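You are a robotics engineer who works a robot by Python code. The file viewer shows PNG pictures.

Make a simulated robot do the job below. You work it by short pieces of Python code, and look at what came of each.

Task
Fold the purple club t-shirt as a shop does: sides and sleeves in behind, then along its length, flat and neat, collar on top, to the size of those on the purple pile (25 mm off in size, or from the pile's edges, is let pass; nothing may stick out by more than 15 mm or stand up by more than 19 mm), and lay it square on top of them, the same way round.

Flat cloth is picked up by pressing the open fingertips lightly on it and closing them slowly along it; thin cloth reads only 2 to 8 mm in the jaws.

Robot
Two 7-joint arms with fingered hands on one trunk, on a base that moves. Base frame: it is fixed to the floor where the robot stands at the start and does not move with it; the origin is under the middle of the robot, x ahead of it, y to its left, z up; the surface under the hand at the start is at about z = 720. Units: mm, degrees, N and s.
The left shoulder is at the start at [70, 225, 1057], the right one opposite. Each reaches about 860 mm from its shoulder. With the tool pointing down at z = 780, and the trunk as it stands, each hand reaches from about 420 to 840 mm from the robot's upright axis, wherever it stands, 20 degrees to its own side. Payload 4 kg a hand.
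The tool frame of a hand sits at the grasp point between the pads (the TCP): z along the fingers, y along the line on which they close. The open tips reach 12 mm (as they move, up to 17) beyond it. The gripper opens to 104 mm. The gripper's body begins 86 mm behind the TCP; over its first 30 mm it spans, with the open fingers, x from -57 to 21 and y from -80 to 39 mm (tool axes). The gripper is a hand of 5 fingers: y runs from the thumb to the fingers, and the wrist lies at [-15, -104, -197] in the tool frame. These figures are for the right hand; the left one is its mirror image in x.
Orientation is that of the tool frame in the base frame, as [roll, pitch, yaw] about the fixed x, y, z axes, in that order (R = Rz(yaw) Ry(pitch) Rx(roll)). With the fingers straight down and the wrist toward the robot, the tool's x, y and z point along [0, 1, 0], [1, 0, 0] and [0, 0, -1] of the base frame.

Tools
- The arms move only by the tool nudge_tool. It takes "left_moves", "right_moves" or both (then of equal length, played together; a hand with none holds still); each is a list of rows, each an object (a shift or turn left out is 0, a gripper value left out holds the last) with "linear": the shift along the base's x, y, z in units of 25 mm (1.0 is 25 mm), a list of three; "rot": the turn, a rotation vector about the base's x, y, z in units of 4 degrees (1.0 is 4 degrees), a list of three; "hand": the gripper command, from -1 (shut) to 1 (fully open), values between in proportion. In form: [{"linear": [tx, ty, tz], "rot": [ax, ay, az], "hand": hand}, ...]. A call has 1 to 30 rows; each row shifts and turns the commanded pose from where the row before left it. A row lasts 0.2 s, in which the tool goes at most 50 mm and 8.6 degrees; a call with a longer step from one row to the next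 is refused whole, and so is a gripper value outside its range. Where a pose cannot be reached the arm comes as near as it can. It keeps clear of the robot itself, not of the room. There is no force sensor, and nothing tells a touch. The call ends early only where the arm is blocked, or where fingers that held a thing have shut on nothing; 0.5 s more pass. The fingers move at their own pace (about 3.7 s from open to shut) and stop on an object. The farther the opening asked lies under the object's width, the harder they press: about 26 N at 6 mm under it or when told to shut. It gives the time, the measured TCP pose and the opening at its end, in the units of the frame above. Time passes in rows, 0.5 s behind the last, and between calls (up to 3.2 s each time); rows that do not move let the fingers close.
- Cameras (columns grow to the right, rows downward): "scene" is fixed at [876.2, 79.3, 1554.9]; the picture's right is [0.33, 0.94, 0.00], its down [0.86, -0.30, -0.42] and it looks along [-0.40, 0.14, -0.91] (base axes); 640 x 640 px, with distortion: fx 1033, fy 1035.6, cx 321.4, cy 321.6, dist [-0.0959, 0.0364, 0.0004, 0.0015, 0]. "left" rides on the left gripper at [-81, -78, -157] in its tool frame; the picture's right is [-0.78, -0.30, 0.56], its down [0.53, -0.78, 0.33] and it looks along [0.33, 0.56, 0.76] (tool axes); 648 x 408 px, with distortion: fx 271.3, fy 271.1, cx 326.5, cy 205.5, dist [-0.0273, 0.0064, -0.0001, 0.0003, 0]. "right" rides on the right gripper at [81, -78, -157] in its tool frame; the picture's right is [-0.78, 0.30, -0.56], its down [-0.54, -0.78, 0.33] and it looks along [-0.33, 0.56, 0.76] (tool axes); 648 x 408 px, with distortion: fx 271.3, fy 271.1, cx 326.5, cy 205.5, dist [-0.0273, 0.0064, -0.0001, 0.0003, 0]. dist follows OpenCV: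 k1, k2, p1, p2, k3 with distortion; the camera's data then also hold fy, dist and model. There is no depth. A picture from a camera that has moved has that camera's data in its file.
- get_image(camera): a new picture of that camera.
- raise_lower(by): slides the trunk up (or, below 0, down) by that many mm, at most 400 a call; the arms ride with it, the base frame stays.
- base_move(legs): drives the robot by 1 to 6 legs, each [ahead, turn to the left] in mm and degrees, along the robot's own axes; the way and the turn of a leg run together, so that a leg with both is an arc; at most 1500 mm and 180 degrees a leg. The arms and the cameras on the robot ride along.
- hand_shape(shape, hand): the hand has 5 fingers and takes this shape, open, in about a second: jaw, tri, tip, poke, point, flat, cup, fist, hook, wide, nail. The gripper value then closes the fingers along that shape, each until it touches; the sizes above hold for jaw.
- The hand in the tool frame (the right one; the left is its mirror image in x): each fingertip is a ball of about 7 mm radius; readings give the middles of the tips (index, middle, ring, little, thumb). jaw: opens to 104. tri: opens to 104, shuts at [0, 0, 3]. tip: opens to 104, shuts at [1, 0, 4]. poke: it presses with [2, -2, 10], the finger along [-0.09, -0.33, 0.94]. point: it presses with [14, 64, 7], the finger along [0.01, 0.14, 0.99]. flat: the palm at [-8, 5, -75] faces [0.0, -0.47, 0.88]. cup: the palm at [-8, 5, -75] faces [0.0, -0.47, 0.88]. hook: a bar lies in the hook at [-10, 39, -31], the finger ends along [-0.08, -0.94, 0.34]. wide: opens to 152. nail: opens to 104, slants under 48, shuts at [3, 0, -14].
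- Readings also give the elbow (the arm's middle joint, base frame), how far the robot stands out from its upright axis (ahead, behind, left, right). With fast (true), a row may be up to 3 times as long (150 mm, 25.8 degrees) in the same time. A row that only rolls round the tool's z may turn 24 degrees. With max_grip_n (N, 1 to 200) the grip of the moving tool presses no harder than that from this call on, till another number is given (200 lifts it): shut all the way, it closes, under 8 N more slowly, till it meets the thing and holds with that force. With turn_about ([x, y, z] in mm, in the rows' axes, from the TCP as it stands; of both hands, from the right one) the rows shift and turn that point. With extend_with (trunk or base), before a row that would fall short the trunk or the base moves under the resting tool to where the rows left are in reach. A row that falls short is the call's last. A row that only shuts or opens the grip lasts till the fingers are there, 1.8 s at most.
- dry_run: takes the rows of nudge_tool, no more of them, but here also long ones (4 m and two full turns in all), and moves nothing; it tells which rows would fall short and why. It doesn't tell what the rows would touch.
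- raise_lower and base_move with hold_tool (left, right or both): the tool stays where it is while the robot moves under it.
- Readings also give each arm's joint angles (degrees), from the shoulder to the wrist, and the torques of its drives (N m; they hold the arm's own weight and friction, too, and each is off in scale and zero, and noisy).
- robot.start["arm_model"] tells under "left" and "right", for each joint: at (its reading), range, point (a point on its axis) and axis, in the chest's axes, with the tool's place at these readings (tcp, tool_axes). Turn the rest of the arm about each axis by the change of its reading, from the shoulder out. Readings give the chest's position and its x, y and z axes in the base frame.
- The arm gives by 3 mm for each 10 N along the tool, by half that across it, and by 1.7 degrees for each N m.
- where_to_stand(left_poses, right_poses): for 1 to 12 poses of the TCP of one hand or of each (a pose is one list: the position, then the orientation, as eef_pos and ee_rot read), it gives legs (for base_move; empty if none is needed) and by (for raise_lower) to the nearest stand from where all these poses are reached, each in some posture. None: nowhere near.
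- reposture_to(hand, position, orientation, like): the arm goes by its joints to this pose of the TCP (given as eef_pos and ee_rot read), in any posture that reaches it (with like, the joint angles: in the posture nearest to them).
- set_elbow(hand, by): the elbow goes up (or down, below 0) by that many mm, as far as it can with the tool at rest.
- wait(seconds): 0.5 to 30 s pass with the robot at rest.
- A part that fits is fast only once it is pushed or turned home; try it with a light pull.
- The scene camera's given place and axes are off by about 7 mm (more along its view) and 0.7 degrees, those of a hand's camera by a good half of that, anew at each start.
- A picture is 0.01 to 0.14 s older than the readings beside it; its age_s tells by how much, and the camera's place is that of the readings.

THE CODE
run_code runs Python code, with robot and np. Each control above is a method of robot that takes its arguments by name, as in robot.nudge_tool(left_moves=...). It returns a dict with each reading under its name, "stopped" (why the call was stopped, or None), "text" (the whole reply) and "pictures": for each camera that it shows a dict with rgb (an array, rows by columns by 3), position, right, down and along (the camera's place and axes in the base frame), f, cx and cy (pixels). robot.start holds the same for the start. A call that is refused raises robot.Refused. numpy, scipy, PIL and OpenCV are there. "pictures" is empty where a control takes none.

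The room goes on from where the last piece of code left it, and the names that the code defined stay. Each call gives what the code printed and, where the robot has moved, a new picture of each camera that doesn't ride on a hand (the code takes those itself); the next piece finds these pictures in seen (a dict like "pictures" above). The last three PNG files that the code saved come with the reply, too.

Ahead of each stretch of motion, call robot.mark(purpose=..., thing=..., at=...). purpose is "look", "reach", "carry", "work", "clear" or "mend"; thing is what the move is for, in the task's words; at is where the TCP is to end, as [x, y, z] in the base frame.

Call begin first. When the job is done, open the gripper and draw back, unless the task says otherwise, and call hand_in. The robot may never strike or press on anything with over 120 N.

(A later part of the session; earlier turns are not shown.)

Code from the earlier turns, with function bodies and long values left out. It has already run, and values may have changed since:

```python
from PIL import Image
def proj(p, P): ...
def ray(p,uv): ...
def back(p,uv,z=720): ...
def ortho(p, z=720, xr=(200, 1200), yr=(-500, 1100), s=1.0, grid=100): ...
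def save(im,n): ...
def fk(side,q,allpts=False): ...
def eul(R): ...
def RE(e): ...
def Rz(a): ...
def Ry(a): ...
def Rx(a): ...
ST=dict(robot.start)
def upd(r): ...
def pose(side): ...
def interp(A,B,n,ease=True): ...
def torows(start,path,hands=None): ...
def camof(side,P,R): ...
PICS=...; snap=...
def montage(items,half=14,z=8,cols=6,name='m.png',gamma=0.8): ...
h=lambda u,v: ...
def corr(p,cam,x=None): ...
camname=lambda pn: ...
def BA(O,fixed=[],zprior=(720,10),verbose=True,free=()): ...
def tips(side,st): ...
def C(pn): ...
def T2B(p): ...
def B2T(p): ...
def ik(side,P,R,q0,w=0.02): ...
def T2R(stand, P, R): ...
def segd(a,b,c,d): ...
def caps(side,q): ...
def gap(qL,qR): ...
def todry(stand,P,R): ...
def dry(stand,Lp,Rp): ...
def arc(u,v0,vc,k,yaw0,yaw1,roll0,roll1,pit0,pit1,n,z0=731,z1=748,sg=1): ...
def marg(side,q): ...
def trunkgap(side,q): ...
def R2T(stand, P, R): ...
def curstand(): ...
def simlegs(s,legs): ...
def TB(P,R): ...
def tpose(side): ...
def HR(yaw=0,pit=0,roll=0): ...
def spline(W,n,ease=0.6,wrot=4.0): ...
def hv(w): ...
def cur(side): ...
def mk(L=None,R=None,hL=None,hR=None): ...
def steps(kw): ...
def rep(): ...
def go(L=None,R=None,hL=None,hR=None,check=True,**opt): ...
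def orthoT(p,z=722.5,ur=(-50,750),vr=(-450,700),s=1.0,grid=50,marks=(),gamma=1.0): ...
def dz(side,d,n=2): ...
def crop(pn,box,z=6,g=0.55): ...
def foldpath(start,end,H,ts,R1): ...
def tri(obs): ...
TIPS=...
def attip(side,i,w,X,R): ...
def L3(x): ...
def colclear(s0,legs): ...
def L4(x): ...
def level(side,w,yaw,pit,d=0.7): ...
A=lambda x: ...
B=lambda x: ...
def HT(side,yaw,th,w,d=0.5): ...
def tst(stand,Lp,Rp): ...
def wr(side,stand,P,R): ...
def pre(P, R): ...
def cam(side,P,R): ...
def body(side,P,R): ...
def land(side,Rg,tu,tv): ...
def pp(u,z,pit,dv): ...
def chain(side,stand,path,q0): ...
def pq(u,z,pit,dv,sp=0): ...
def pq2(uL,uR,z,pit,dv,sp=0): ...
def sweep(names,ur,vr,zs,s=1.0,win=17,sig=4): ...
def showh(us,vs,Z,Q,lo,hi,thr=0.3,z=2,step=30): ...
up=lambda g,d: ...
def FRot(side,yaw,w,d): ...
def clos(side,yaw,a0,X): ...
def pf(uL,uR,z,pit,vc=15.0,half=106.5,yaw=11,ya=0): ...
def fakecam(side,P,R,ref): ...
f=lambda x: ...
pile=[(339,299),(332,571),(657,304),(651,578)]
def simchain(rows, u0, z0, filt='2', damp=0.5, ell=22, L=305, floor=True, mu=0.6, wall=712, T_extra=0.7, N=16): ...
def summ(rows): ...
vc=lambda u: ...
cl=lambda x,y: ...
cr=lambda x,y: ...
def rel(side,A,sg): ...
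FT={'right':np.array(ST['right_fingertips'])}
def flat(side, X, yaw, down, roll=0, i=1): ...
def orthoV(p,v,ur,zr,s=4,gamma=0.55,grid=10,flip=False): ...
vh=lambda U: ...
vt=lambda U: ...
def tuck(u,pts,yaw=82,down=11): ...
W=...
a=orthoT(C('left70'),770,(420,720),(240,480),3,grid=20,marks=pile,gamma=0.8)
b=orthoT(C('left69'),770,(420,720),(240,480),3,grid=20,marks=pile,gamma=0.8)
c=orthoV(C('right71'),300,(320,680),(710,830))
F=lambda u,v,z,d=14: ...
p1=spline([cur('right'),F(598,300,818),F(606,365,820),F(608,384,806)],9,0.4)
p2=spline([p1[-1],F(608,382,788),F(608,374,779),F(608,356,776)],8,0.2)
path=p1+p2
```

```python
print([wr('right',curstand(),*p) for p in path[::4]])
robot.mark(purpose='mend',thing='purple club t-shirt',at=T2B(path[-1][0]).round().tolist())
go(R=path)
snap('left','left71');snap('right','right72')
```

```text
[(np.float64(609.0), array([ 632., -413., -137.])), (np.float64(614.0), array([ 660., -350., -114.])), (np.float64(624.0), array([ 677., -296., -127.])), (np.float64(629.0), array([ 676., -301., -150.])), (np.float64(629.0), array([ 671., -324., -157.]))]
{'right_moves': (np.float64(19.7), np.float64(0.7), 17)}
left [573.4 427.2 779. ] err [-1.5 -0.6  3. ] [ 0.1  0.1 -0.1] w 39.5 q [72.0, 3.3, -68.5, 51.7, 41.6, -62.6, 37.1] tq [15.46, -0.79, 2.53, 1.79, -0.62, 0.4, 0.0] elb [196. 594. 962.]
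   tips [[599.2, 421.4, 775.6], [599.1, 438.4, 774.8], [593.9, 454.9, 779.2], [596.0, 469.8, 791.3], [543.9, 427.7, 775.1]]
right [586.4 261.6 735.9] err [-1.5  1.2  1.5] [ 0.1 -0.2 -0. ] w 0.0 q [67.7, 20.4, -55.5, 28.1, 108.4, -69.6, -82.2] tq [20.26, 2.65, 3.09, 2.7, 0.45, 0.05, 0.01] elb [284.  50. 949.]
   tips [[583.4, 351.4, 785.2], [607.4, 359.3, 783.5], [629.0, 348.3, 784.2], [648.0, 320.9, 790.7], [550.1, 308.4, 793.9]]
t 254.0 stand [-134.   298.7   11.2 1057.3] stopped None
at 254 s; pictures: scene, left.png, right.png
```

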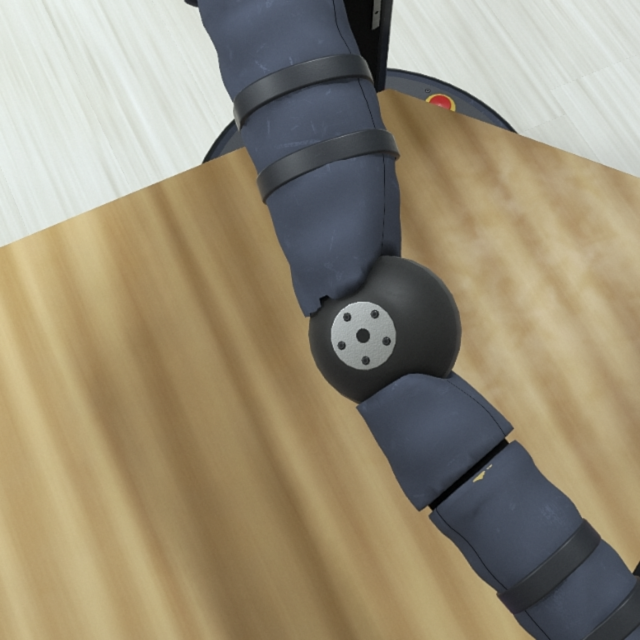

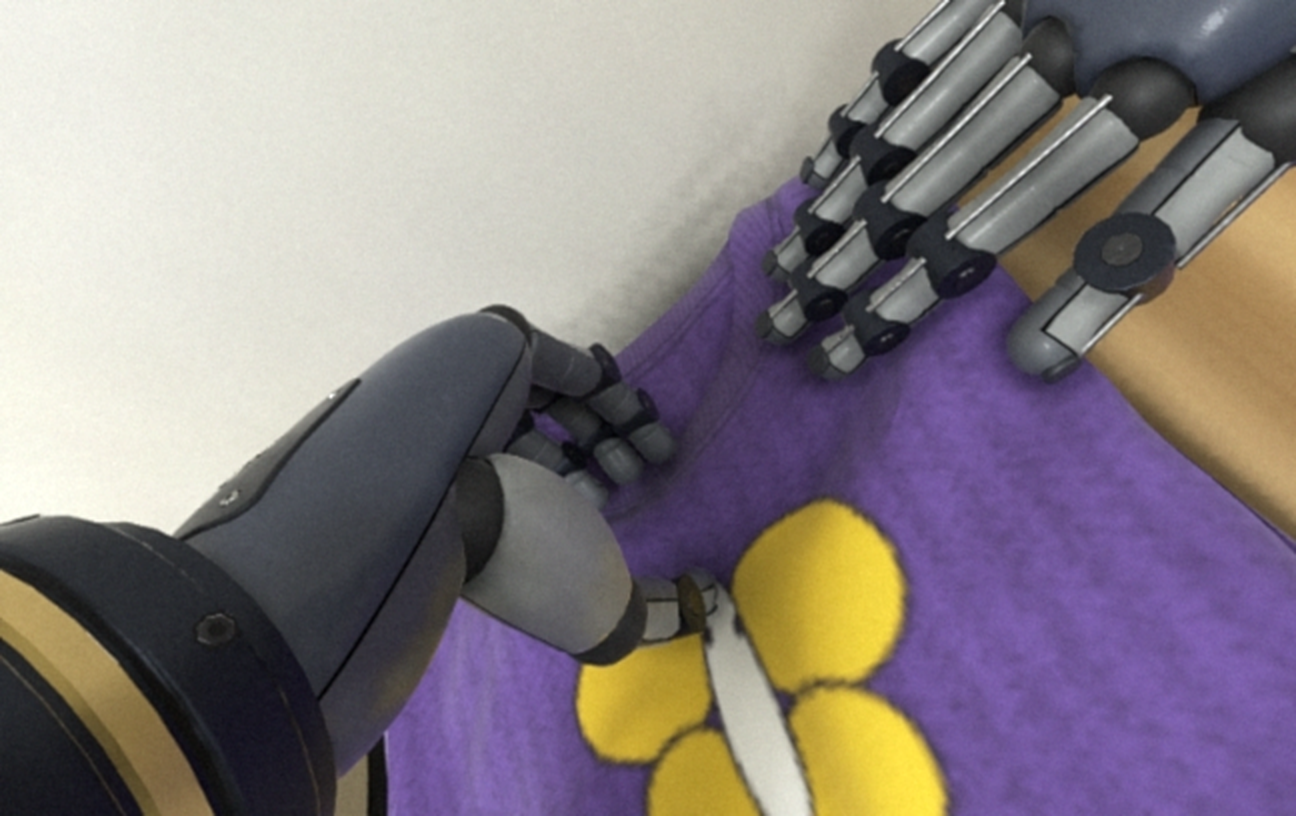

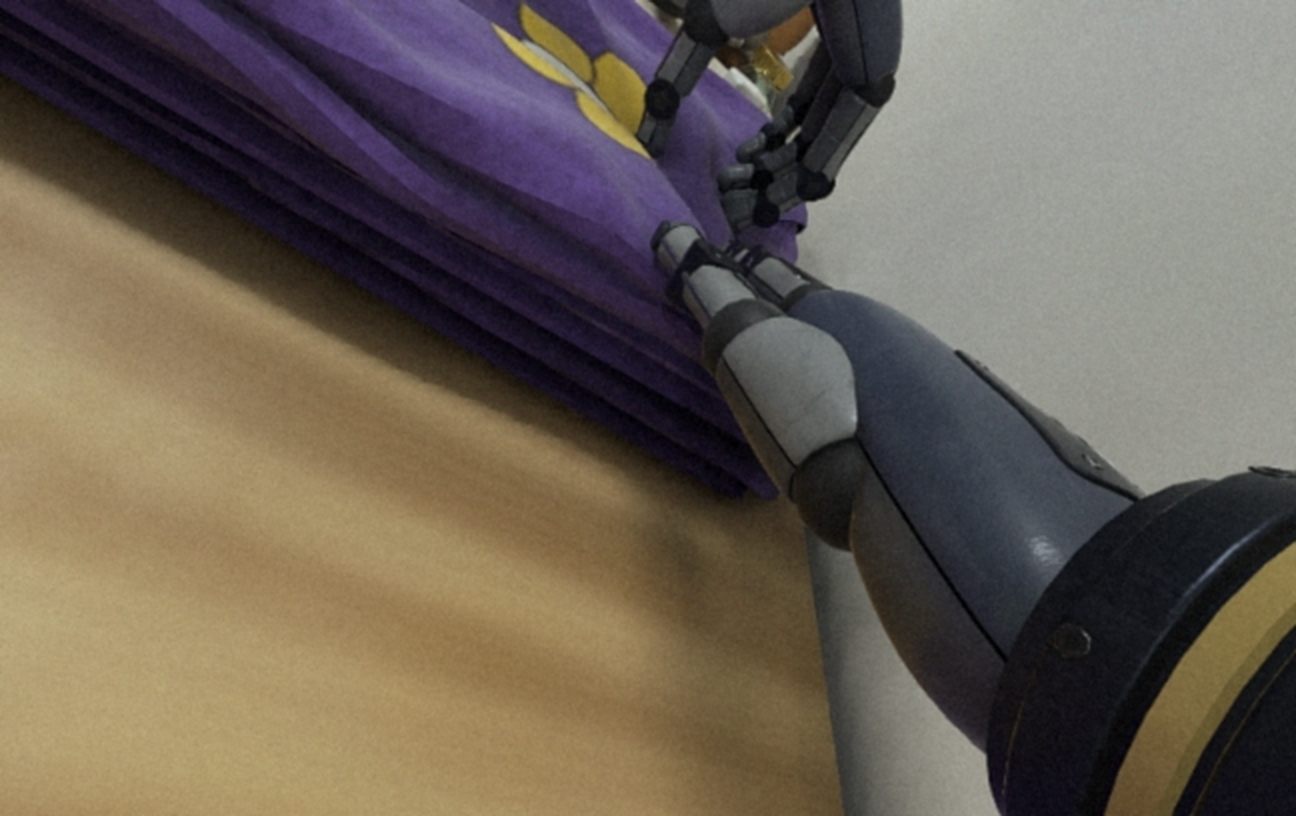

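```python
a=orthoT(C('left71'),778,(420,720),(240,480),3,grid=20,marks=pile,gamma=0.8)
Image.fromarray(a).save('a.png')
c=orthoV(C('right72'),298,(380,680),(710,830))
Image.fromarray(c).save('b.png')
print(ST['text'])
```

```text
time: 254.0
left_eef_pos: [888.4, 615.5, 779.0]
left_ee_rot: [179.3, -0.1, 96.7]
left_gripper_width: 39.5
left_shape: jaw
left_fingertips: [[-5.7, 25.8, 3.7], [11.3, 25.6, 4.5], [27.8, 20.4, 0.1], [42.7, 22.6, -12.0], [0.4, -29.6, 3.5]]
left_joint angles: [72.0, 3.3, -68.5, 51.7, 41.6, -62.6, 37.1]
left_joint torques: [15.46, -0.79, 2.53, 1.79, -0.62, 0.4, 0.0]
left_elbow: [494.0, 736.0, 962.0]
right_eef_pos: [921.0, 452.6, 735.9]
right_ee_rot: [165.9, 0.2, -179.2]
right_gripper_width: 0.0
right_shape: flat
right_fingertips: [[12.3, 98.4, -26.2], [-10.8, 108.0, -21.9], [-33.4, 99.7, -24.6], [-55.2, 76.8, -37.0], [40.8, 55.6, -46.0]]
right_joint angles: [67.7, 20.4, -55.5, 28.1, 108.4, -69.6, -82.2]
right_joint torques: [20.26, 2.65, 3.09, 2.7, 0.45, 0.05, 0.01]
right_elbow: [646.0, 207.0, 949.0]
right joints allow a turn about the tool's z of: [170.0, 0.0]
trunk travel left (down, up): [-552.0, 388.0]
robot x, y, heading: [201.3, 403.7, 18.0]
stands out: [790.0, 270.0, 310.0, 400.0]
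chest position: [196.8, 401.2, 1057.3]
chest axes: [[0.9499, 0.3125, 0.0006], [-0.3125, 0.9499, 0.0], [-0.0006, -0.0002, 1.0]]
at 254 s; pictures: a.png, b.png
```

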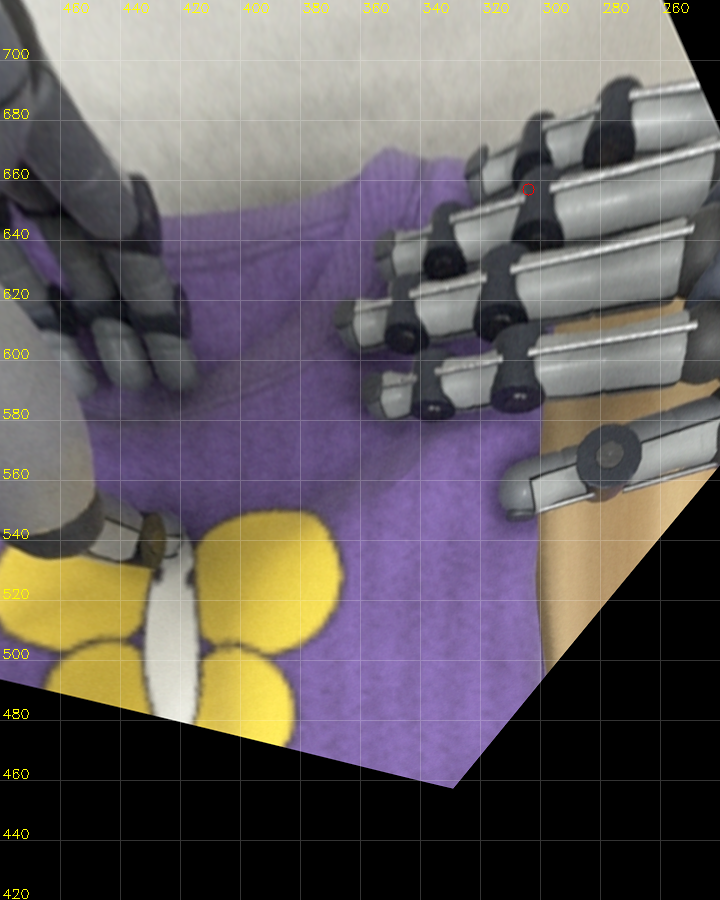

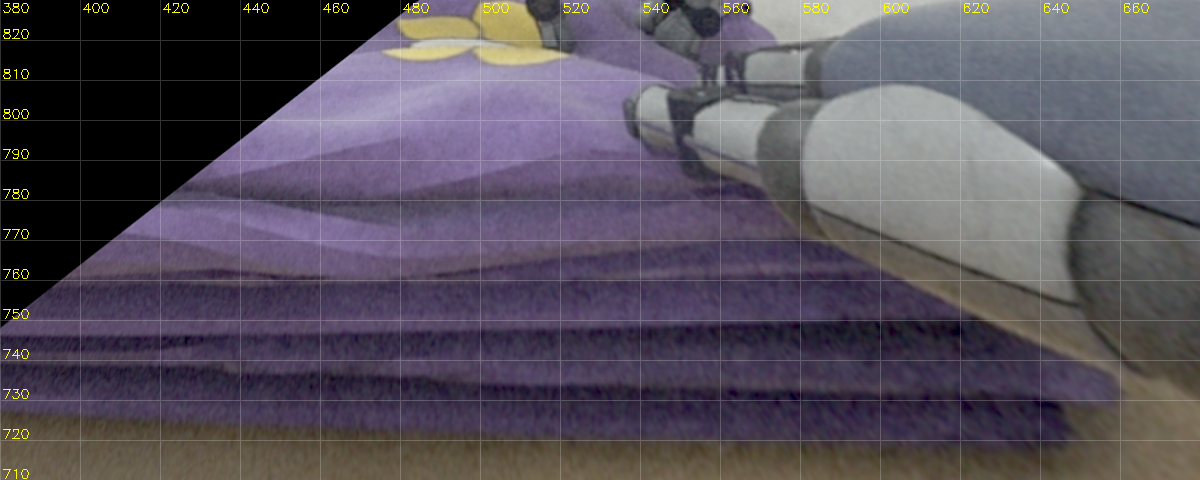

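```python
import linecache
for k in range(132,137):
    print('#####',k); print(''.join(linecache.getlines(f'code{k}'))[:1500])
for n in PICS:
    if n.startswith('left') and n[4:].isdigit() and int(n[4:])>=45:
        c=C(n); print(n,B2T(c['position']).round(),(Rz(-6.84)@np.array(c['along'])).round(2))
```

```text
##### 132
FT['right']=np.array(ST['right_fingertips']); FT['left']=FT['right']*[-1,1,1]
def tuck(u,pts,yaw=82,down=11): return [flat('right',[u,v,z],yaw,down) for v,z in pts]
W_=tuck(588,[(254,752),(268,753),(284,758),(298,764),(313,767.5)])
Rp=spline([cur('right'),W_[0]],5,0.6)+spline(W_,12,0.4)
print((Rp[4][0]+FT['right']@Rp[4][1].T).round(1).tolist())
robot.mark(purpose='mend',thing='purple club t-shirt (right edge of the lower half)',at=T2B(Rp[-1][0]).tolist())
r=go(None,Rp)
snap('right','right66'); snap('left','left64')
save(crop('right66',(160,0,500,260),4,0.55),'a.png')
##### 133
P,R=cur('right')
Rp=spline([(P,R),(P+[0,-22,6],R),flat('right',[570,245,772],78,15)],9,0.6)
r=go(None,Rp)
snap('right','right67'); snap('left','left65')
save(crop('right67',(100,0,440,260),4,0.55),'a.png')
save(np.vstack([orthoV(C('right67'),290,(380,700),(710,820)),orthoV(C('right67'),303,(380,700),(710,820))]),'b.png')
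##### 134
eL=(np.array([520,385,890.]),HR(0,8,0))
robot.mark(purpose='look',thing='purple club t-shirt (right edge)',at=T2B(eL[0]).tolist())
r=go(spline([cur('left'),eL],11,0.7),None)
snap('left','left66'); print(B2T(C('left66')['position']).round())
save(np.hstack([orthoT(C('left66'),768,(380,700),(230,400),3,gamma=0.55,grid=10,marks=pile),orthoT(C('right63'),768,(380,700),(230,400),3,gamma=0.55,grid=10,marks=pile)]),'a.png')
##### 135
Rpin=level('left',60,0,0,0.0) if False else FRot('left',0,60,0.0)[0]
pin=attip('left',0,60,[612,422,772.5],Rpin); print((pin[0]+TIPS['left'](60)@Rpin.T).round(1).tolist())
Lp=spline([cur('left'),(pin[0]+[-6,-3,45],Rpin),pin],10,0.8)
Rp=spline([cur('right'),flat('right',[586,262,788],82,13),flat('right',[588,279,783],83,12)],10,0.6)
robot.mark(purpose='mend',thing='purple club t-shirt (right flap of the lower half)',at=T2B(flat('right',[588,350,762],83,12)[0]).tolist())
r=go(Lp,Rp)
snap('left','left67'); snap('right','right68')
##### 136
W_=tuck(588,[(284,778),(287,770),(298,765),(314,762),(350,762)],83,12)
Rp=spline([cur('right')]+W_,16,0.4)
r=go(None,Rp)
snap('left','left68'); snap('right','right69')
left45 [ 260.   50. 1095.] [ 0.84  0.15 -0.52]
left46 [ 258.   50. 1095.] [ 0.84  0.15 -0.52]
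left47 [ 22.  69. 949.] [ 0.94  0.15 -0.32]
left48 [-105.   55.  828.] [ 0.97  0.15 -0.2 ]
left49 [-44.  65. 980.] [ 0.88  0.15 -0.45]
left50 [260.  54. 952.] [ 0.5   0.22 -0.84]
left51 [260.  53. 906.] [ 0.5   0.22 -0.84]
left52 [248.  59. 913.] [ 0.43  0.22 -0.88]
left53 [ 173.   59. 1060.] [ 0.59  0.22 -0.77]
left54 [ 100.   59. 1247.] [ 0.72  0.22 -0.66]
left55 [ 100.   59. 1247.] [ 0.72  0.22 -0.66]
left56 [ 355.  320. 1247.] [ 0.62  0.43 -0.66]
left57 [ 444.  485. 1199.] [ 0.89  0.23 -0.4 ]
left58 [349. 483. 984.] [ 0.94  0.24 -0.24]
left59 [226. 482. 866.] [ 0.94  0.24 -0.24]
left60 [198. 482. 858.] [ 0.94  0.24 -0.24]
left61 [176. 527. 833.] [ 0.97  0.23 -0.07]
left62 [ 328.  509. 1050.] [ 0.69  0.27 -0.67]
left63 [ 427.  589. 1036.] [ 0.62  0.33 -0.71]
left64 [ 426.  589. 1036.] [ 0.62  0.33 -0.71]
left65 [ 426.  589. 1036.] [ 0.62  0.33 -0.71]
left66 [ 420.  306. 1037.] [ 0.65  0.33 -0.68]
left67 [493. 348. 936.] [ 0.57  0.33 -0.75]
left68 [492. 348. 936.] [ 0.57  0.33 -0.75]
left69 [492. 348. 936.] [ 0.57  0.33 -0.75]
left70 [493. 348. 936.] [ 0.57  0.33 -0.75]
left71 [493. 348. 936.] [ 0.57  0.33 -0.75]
at 254 s; pictures: none, as the robot has not moved
```

View /tmp

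```text
4.0K	/tmp
```

```python
def big(n,g=0.8): 
    im=PICS[n]['rgb']; return (255*(np.array(Image.fromarray(im).resize((im.shape[1]*2,im.shape[0]*2),Image.LANCZOS))/255.)**g).astype(np.uint8)
save(big('left63'),'a.png'); save(big('left58'),'b.png'); save(big('left57'),'c.png')
```

```text
at 254 s; pictures: a.png, b.png, c.png
```

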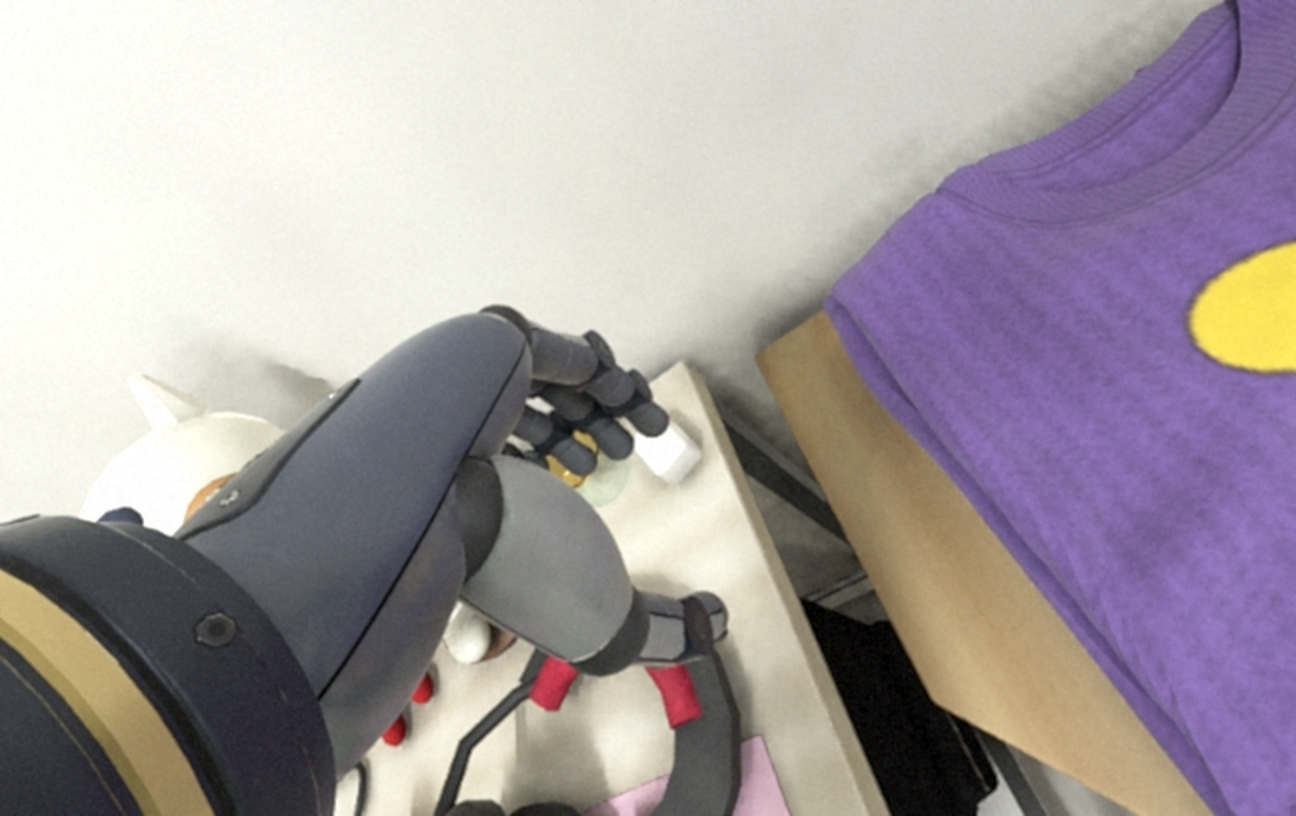

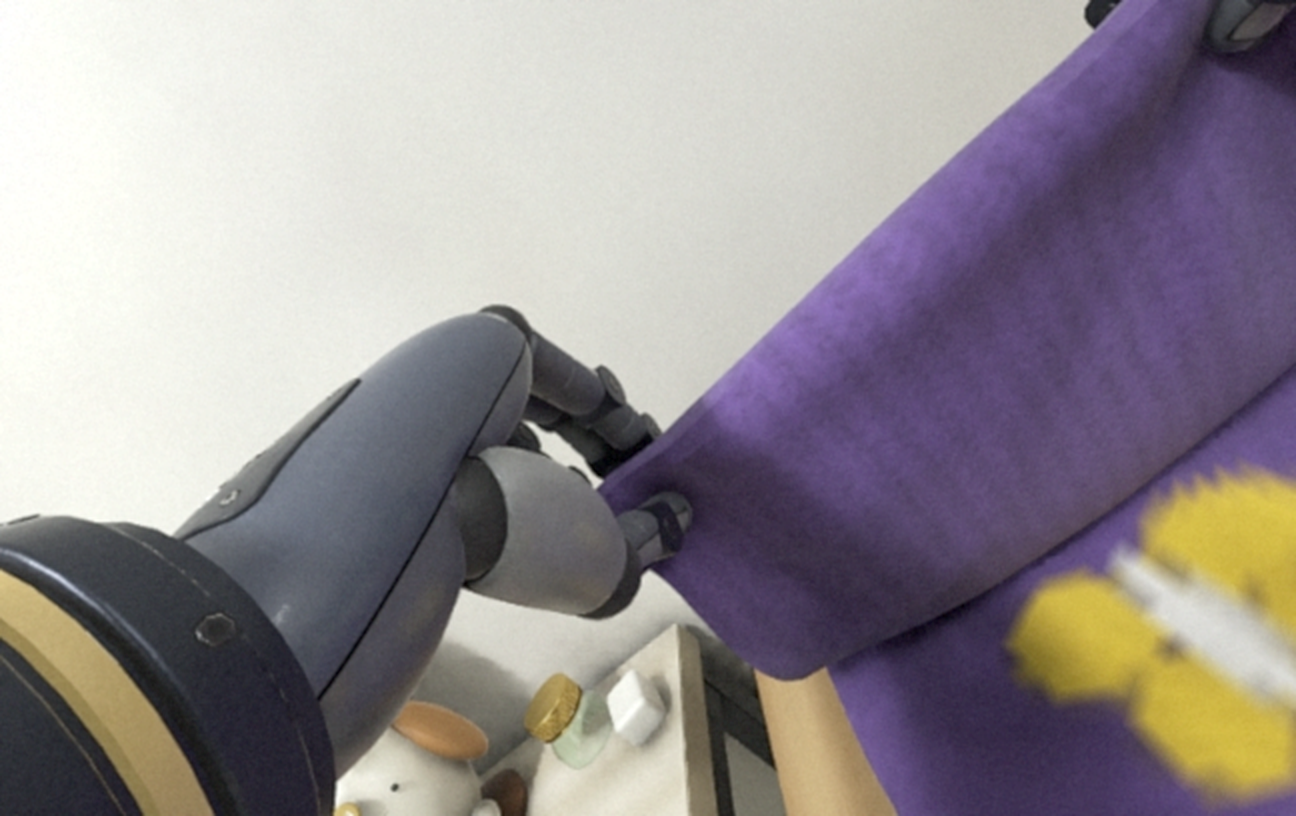

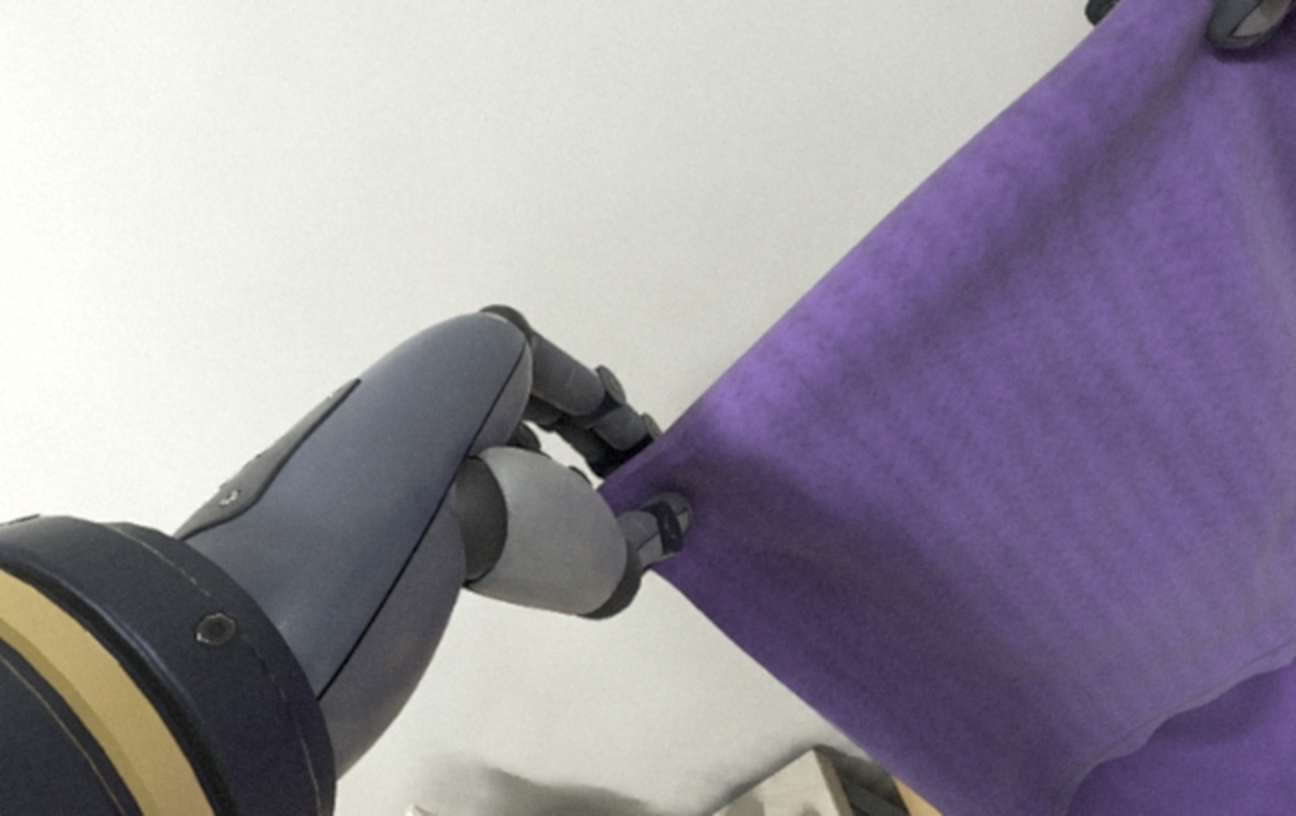

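```python
for n in PICS:
    if n.startswith('right') and n[5:].isdigit() and int(n[5:])>=50:
        c=C(n); 
        uv=proj(c,T2B(np.array([[600,900,850.]])))[0]
        print(n,B2T(c['position']).round(),(Rz(-6.84)@np.array(c['along'])).round(2),uv.round())
for n in PICS:
    if n.startswith('left') and n[4:].isdigit():
        c=C(n); X=T2B(np.array([[600,900,850.]]))
        uv=proj(c,X)[0]
        if (X[0]-c['position'])@np.array(c['along'])>0 and 0<uv[0]<648 and 0<uv[1]<408: print(n,B2T(c['position']).round(),uv.round())
save(big('left66'),'a.png'); save(big('left56'),'b.png'); save(big('left62'),'c.png')
```

```text
right50 [253. -24. 950.] [ 0.51 -0.23 -0.83] [-10000. -10000.]
right51 [252. -25. 905.] [ 0.51 -0.22 -0.83] [-10000. -10000.]
right52 [240. -31. 912.] [ 0.43 -0.22 -0.87] [-10000. -10000.]
right53 [ 167.  -30. 1059.] [ 0.59 -0.23 -0.77] [-10000. -10000.]
right54 [  93.  -30. 1245.] [ 0.72 -0.23 -0.66] [-10000. -10000.]
right55 [  93.  -30. 1245.] [ 0.72 -0.23 -0.66] [-10000. -10000.]
right56 [ 377.  232. 1245.] [ 0.76  0.   -0.66] [ 17. -78.]
right57 [ 444.  391. 1197.] [ 0.89 -0.21 -0.4 ] [-10000. -10000.]
right58 [348. 388. 982.] [ 0.95 -0.21 -0.24] [-10000. -10000.]
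right59 [224. 388. 864.] [ 0.95 -0.21 -0.24] [-10000. -10000.]
right60 [197. 388. 857.] [ 0.95 -0.21 -0.24] [-10000. -10000.]
right61 [175. 344. 832.] [ 0.98 -0.21 -0.08] [-10000. -10000.]
right62 [ 327.  363. 1048.] [ 0.7  -0.24 -0.67] [-10000. -10000.]
right63 [ 423.  277. 1009.] [ 0.62 -0.33 -0.71] [-10000. -10000.]
right64 [ 423.  278. 1010.] [ 0.62 -0.33 -0.71] [-10000. -10000.]
right65 [438.  67. 881.] [ 0.5   0.54 -0.68] [ 378. -101.]
right66 [469. 108. 848.] [ 0.44  0.7  -0.57] [376. -18.]
right67 [437.  55. 868.] [ 0.48  0.63 -0.62] [376. -48.]
right68 [473.  73. 868.] [ 0.42  0.7  -0.58] [375. -12.]
right69 [472. 143. 848.] [ 0.43  0.71 -0.57] [381. -12.]
right70 [472. 143. 848.] [ 0.43  0.71 -0.57] [381. -12.]
right71 [473.  49. 879.] [ 0.42  0.7  -0.58] [371.  -9.]
right72 [495. 153. 868.] [ 0.41  0.68 -0.6 ] [384. -23.]
left0 [  88.  101. 1111.] [ 88. 288.]
left1 [ 220.  343. 1098.] [244. 144.]
left3 [-141.  394.  956.] [ 80. 231.]
left47 [ 22.  69. 949.] [126. 403.]
left48 [-105.   55.  828.] [134. 363.]
left49 [-44.  65. 980.] [118. 372.]
left53 [ 173.   59. 1060.] [ 33. 358.]
left54 [ 100.   59. 1247.] [153. 350.]
left55 [ 100.   59. 1247.] [153. 350.]
left56 [ 355.  320. 1247.] [230. 308.]
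left59 [226. 482. 866.] [159. 301.]
left60 [198. 482. 858.] [164. 288.]
left61 [176. 527. 833.] [204. 284.]
left62 [ 328.  509. 1050.] [170. 300.]
left63 [ 427.  589. 1036.] [189. 293.]
left64 [ 426.  589. 1036.] [189. 293.]
left65 [ 426.  589. 1036.] [189. 293.]
left66 [ 420.  306. 1037.] [ 93. 365.]
at 254 s; pictures: a.png, b.png, c.png
```

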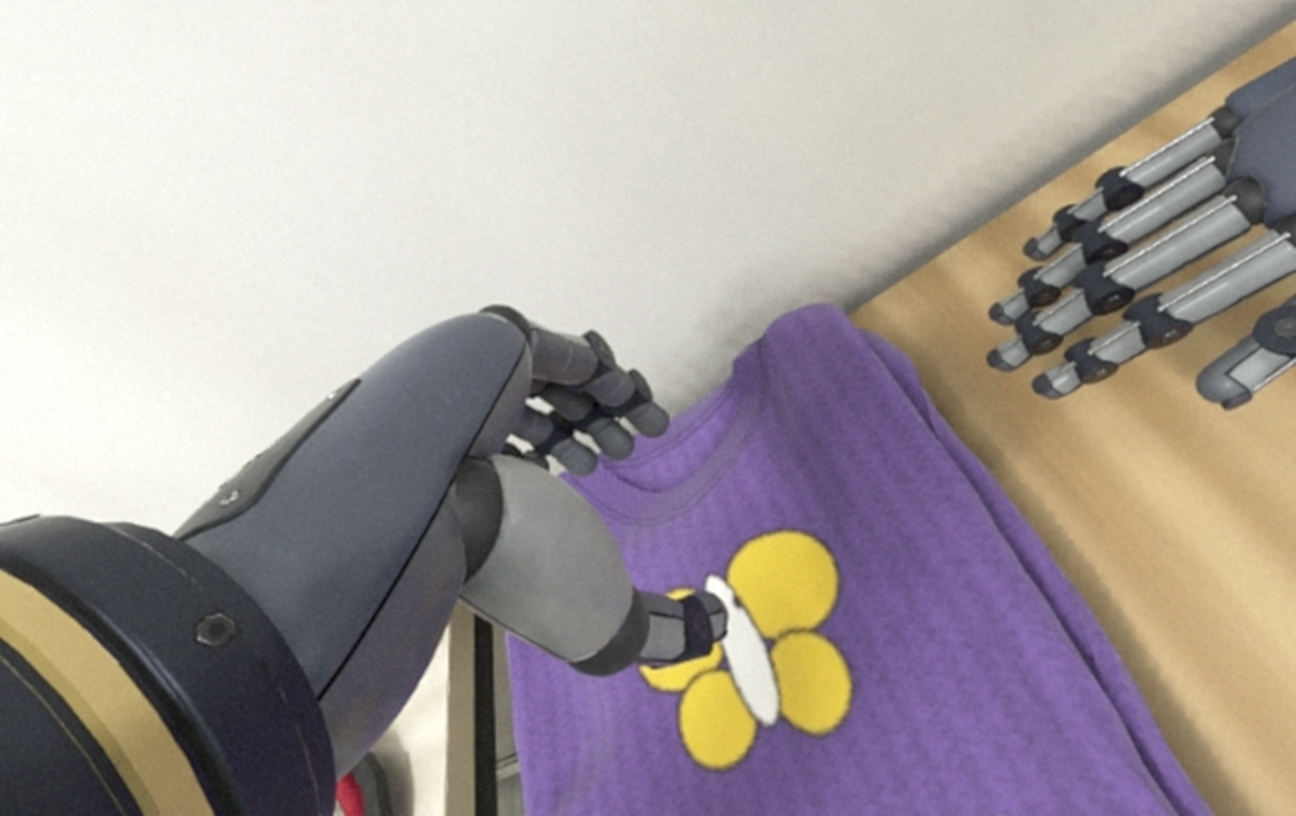

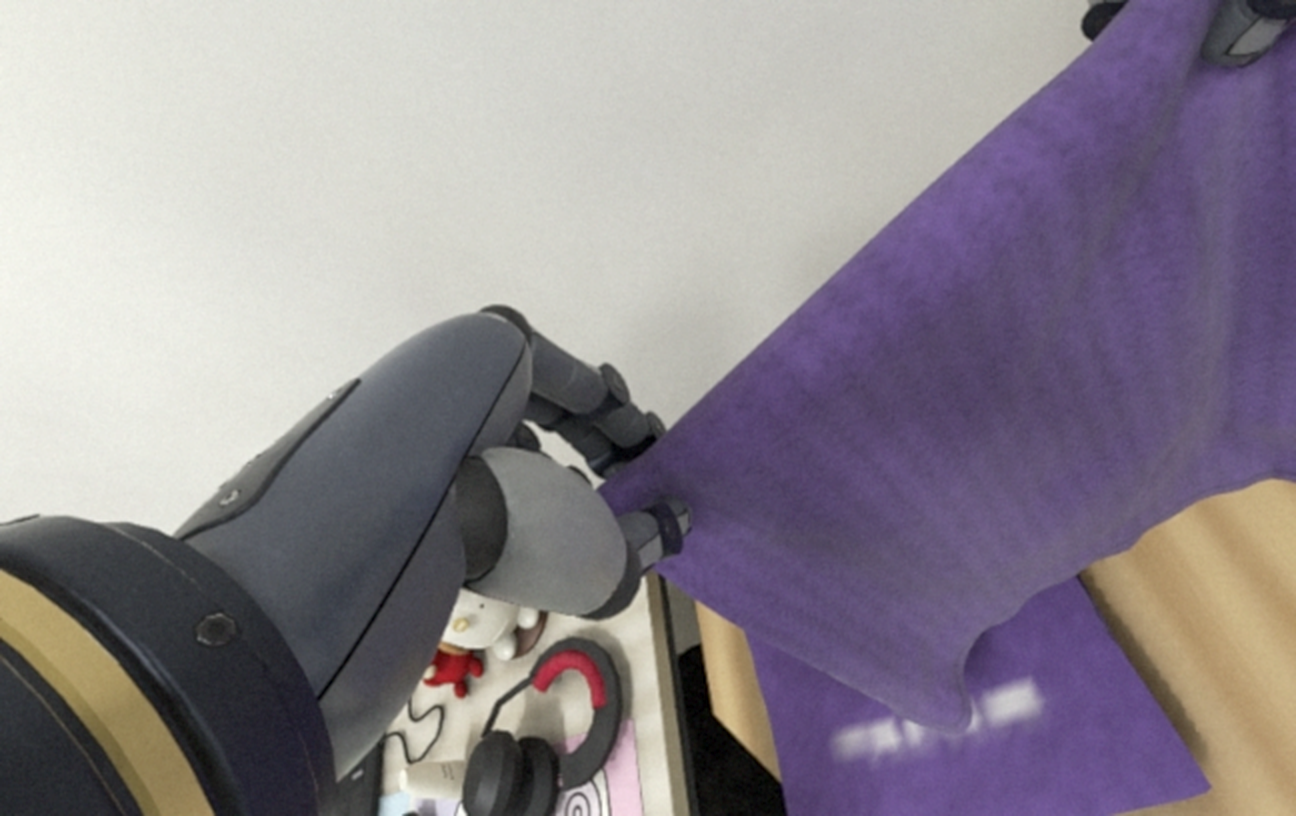

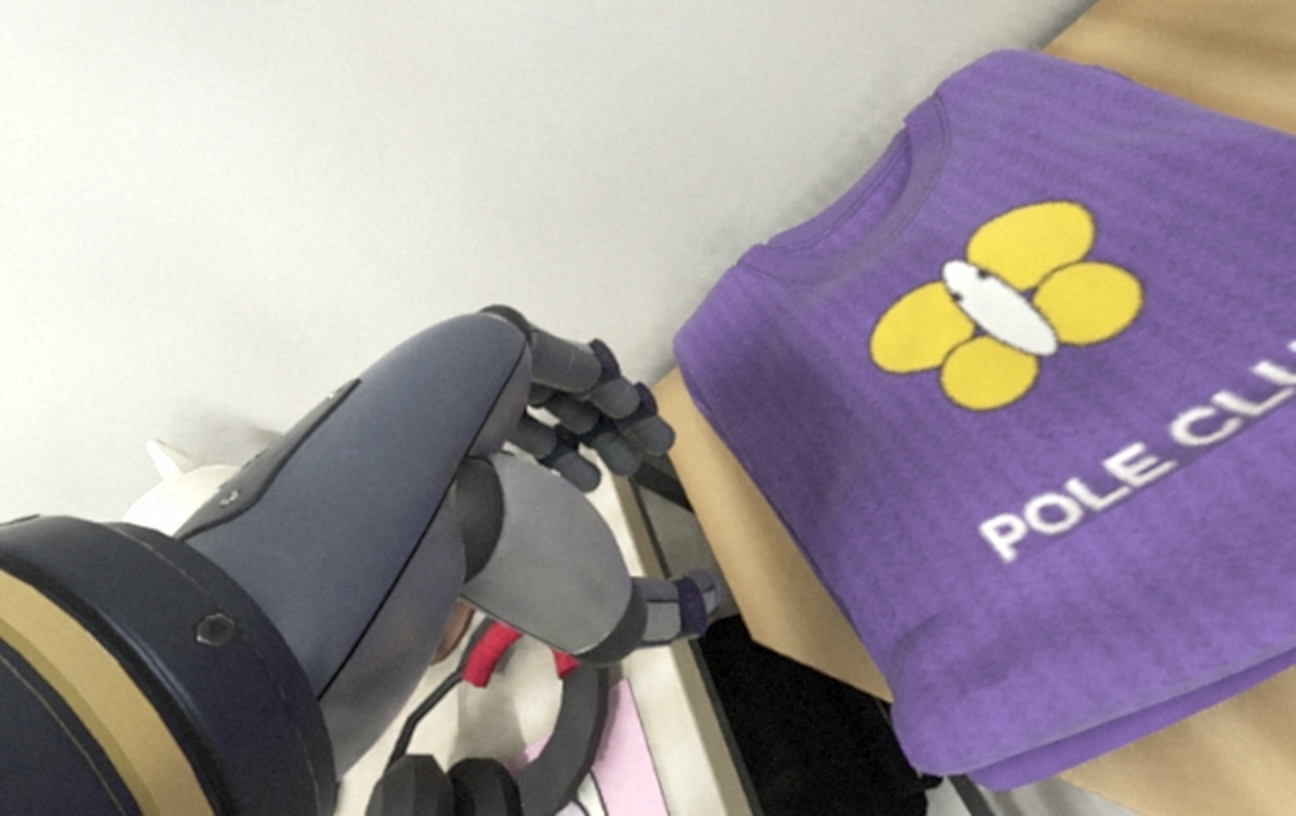

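```python
H=lambda x,y:(x/2-0.25,y/2-0.25)
print('ear tip',tri([('left63',H(137,377)),('left62',H(152,442))]))
print('beak',tri([('left58',H(347,812)),('left56',H(460,624))]))
print('eye',tri([('left58',H(395,787)),('left56',H(481,606))]))
print('cap',tri([('left58',H(548,703)),('left63',H(570,460))]))
print('box',tri([('left58',H(628,700)),('left63',H(660,455))]))
print('red end',tri([('left63',H(545,705)),('left62',H(474,683)),('left56',H(538,688))]))
print('cup top',tri([('left62',H(415,757)),('left56',H(497,732))]))
save(big('left1'),'a.png'); save(big('left61'),'b.png'); save(crop('right71',(290,0,440,100),8,0.7),'c.png')
```

```text
ear tip (array([ 664.2,  864.7, 1005.9]), [0.0, 0.0])
beak (array([578. , 866.3, 873.1]), [0.9, 0.9])
eye (array([598.9, 855.8, 854.4]), [0.3, 0.3])
cap (array([633.9, 762. , 809.7]), [1.6, 1.6])
box (array([623.1, 713.8, 778.6]), [3.5, 3.5])
red end (array([512. , 839. , 778.3]), [0.6, 0.5, 1.1])
cup top (array([472.2, 869.2, 808.9]), [2.3, 2.3])
at 254 s; pictures: a.png, b.png, c.png
```

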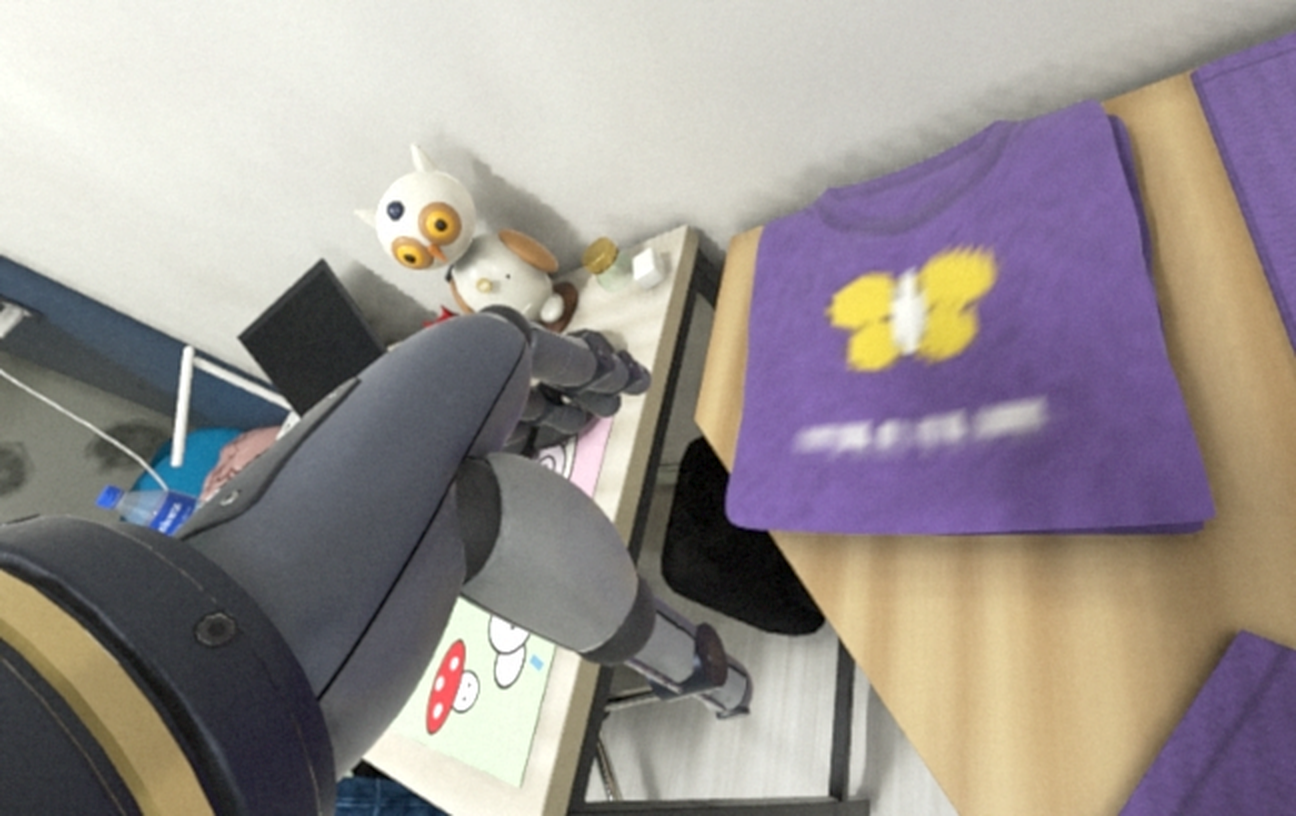

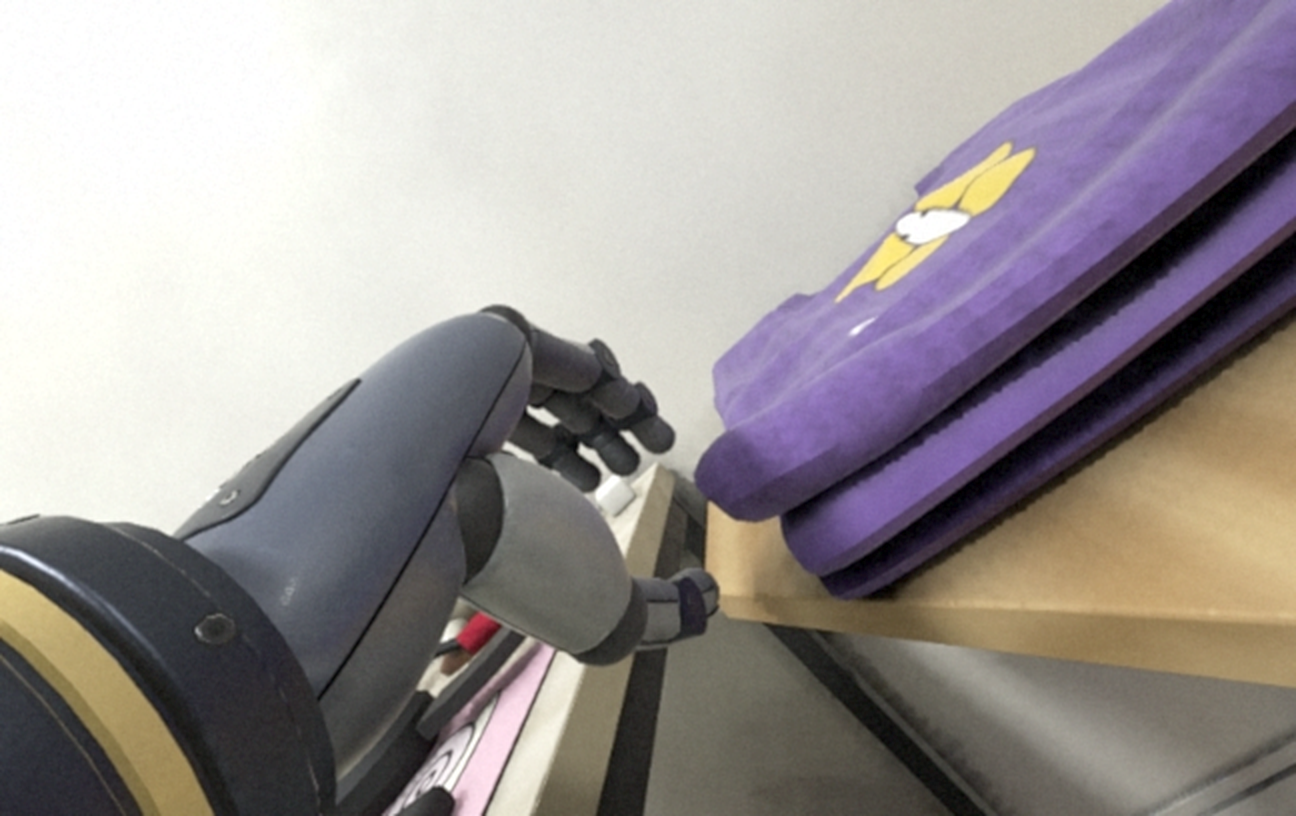

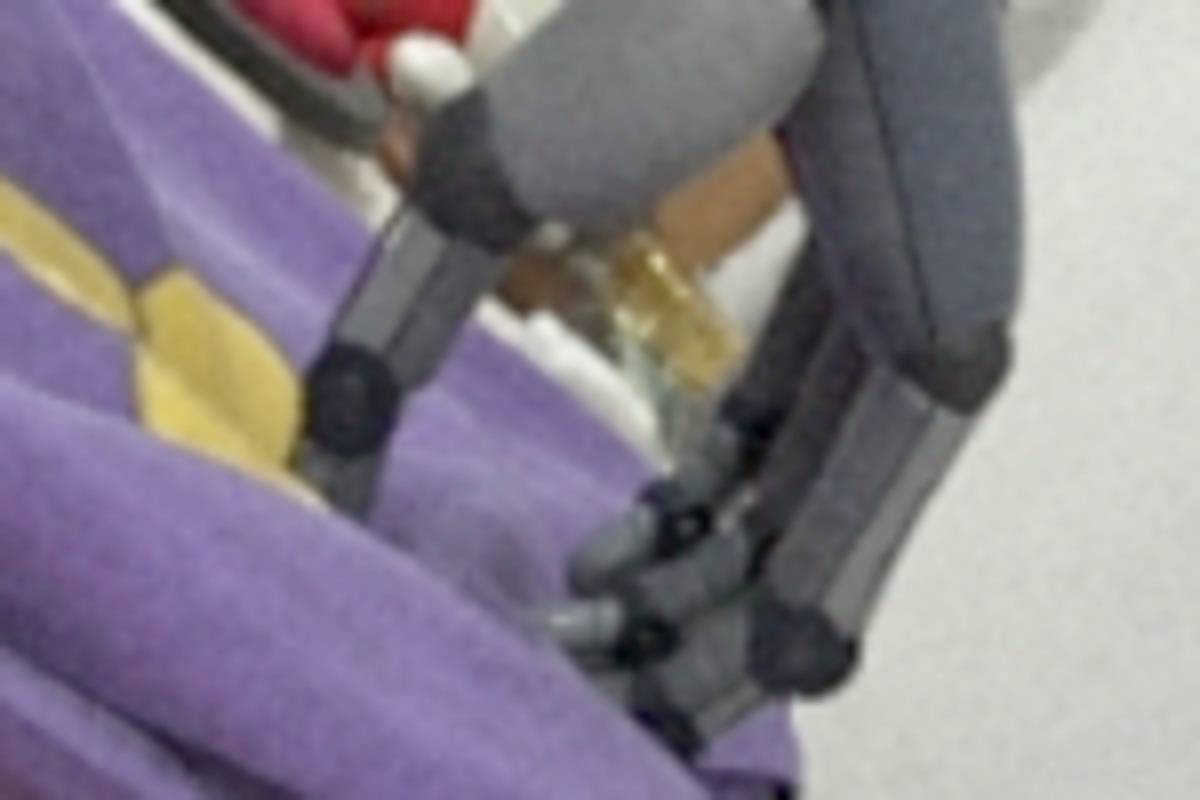

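```python
P,R=cur('left')
eL=(np.array([525,662,880.]),HR(0,8,0))
Lp=spline([(P,R),(P+[-2,2,35],R),(np.array([550,520,862.]),HR(0,4,0)),eL],16,0.6)
robot.mark(purpose='mend',thing='purple club t-shirt (left edge of the lower half)',at=T2B(eL[0]).round().tolist())
r=go(Lp,None)
snap('left','left72'); snap('right','right73',False); print(B2T(C('left72')['position']).round())
save(np.hstack([orthoT(C('left72'),770,(380,700),(480,650),3,gamma=0.55,grid=10,marks=pile),orthoT(C('left63'),770,(380,700),(480,650),3,gamma=0.55,grid=10,marks=pile)]),'a.png')
```

```text
{'left_moves': (np.float64(27.8), np.float64(0.7), 16)}
left [523.9 662.4 881.1] err [-1.1  0.4  1.1] [-0.1  0.  -0. ] w 58.6 q [72.5, 37.8, -59.3, 76.4, 55.0, -63.2, 22.8] tq [15.64, 1.85, 5.35, 2.24, -0.37, 0.89, 0.04] elb [105. 768. 987.]
   tips [[561.5, 655.5, 882.1], [560.6, 673.5, 882.4], [560.6, 690.1, 886.1], [561.3, 705.6, 899.8], [486.4, 662.5, 872.9]]
right [586.6 260.7 736. ] err [-1.3  0.4  1.6] [ 0.2 -0.1 -0. ] w 0.0 q [67.7, 20.5, -55.4, 28.1, 108.4, -69.7, -82.3] tq [20.33, 2.52, 3.19, 3.2, 0.56, 0.19, -0.02] elb [284.  50. 949.]
   tips [[583.9, 349.2, 784.1], [607.7, 358.4, 783.7], [628.4, 346.2, 783.3], [648.3, 320.0, 790.8], [550.4, 307.4, 794.2]]
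t 257.7 stand [-134.   298.7   11.2 1058.1] stopped None
[ 424.  583. 1027.]
at 258 s; pictures: scene, left.png, a.png
```

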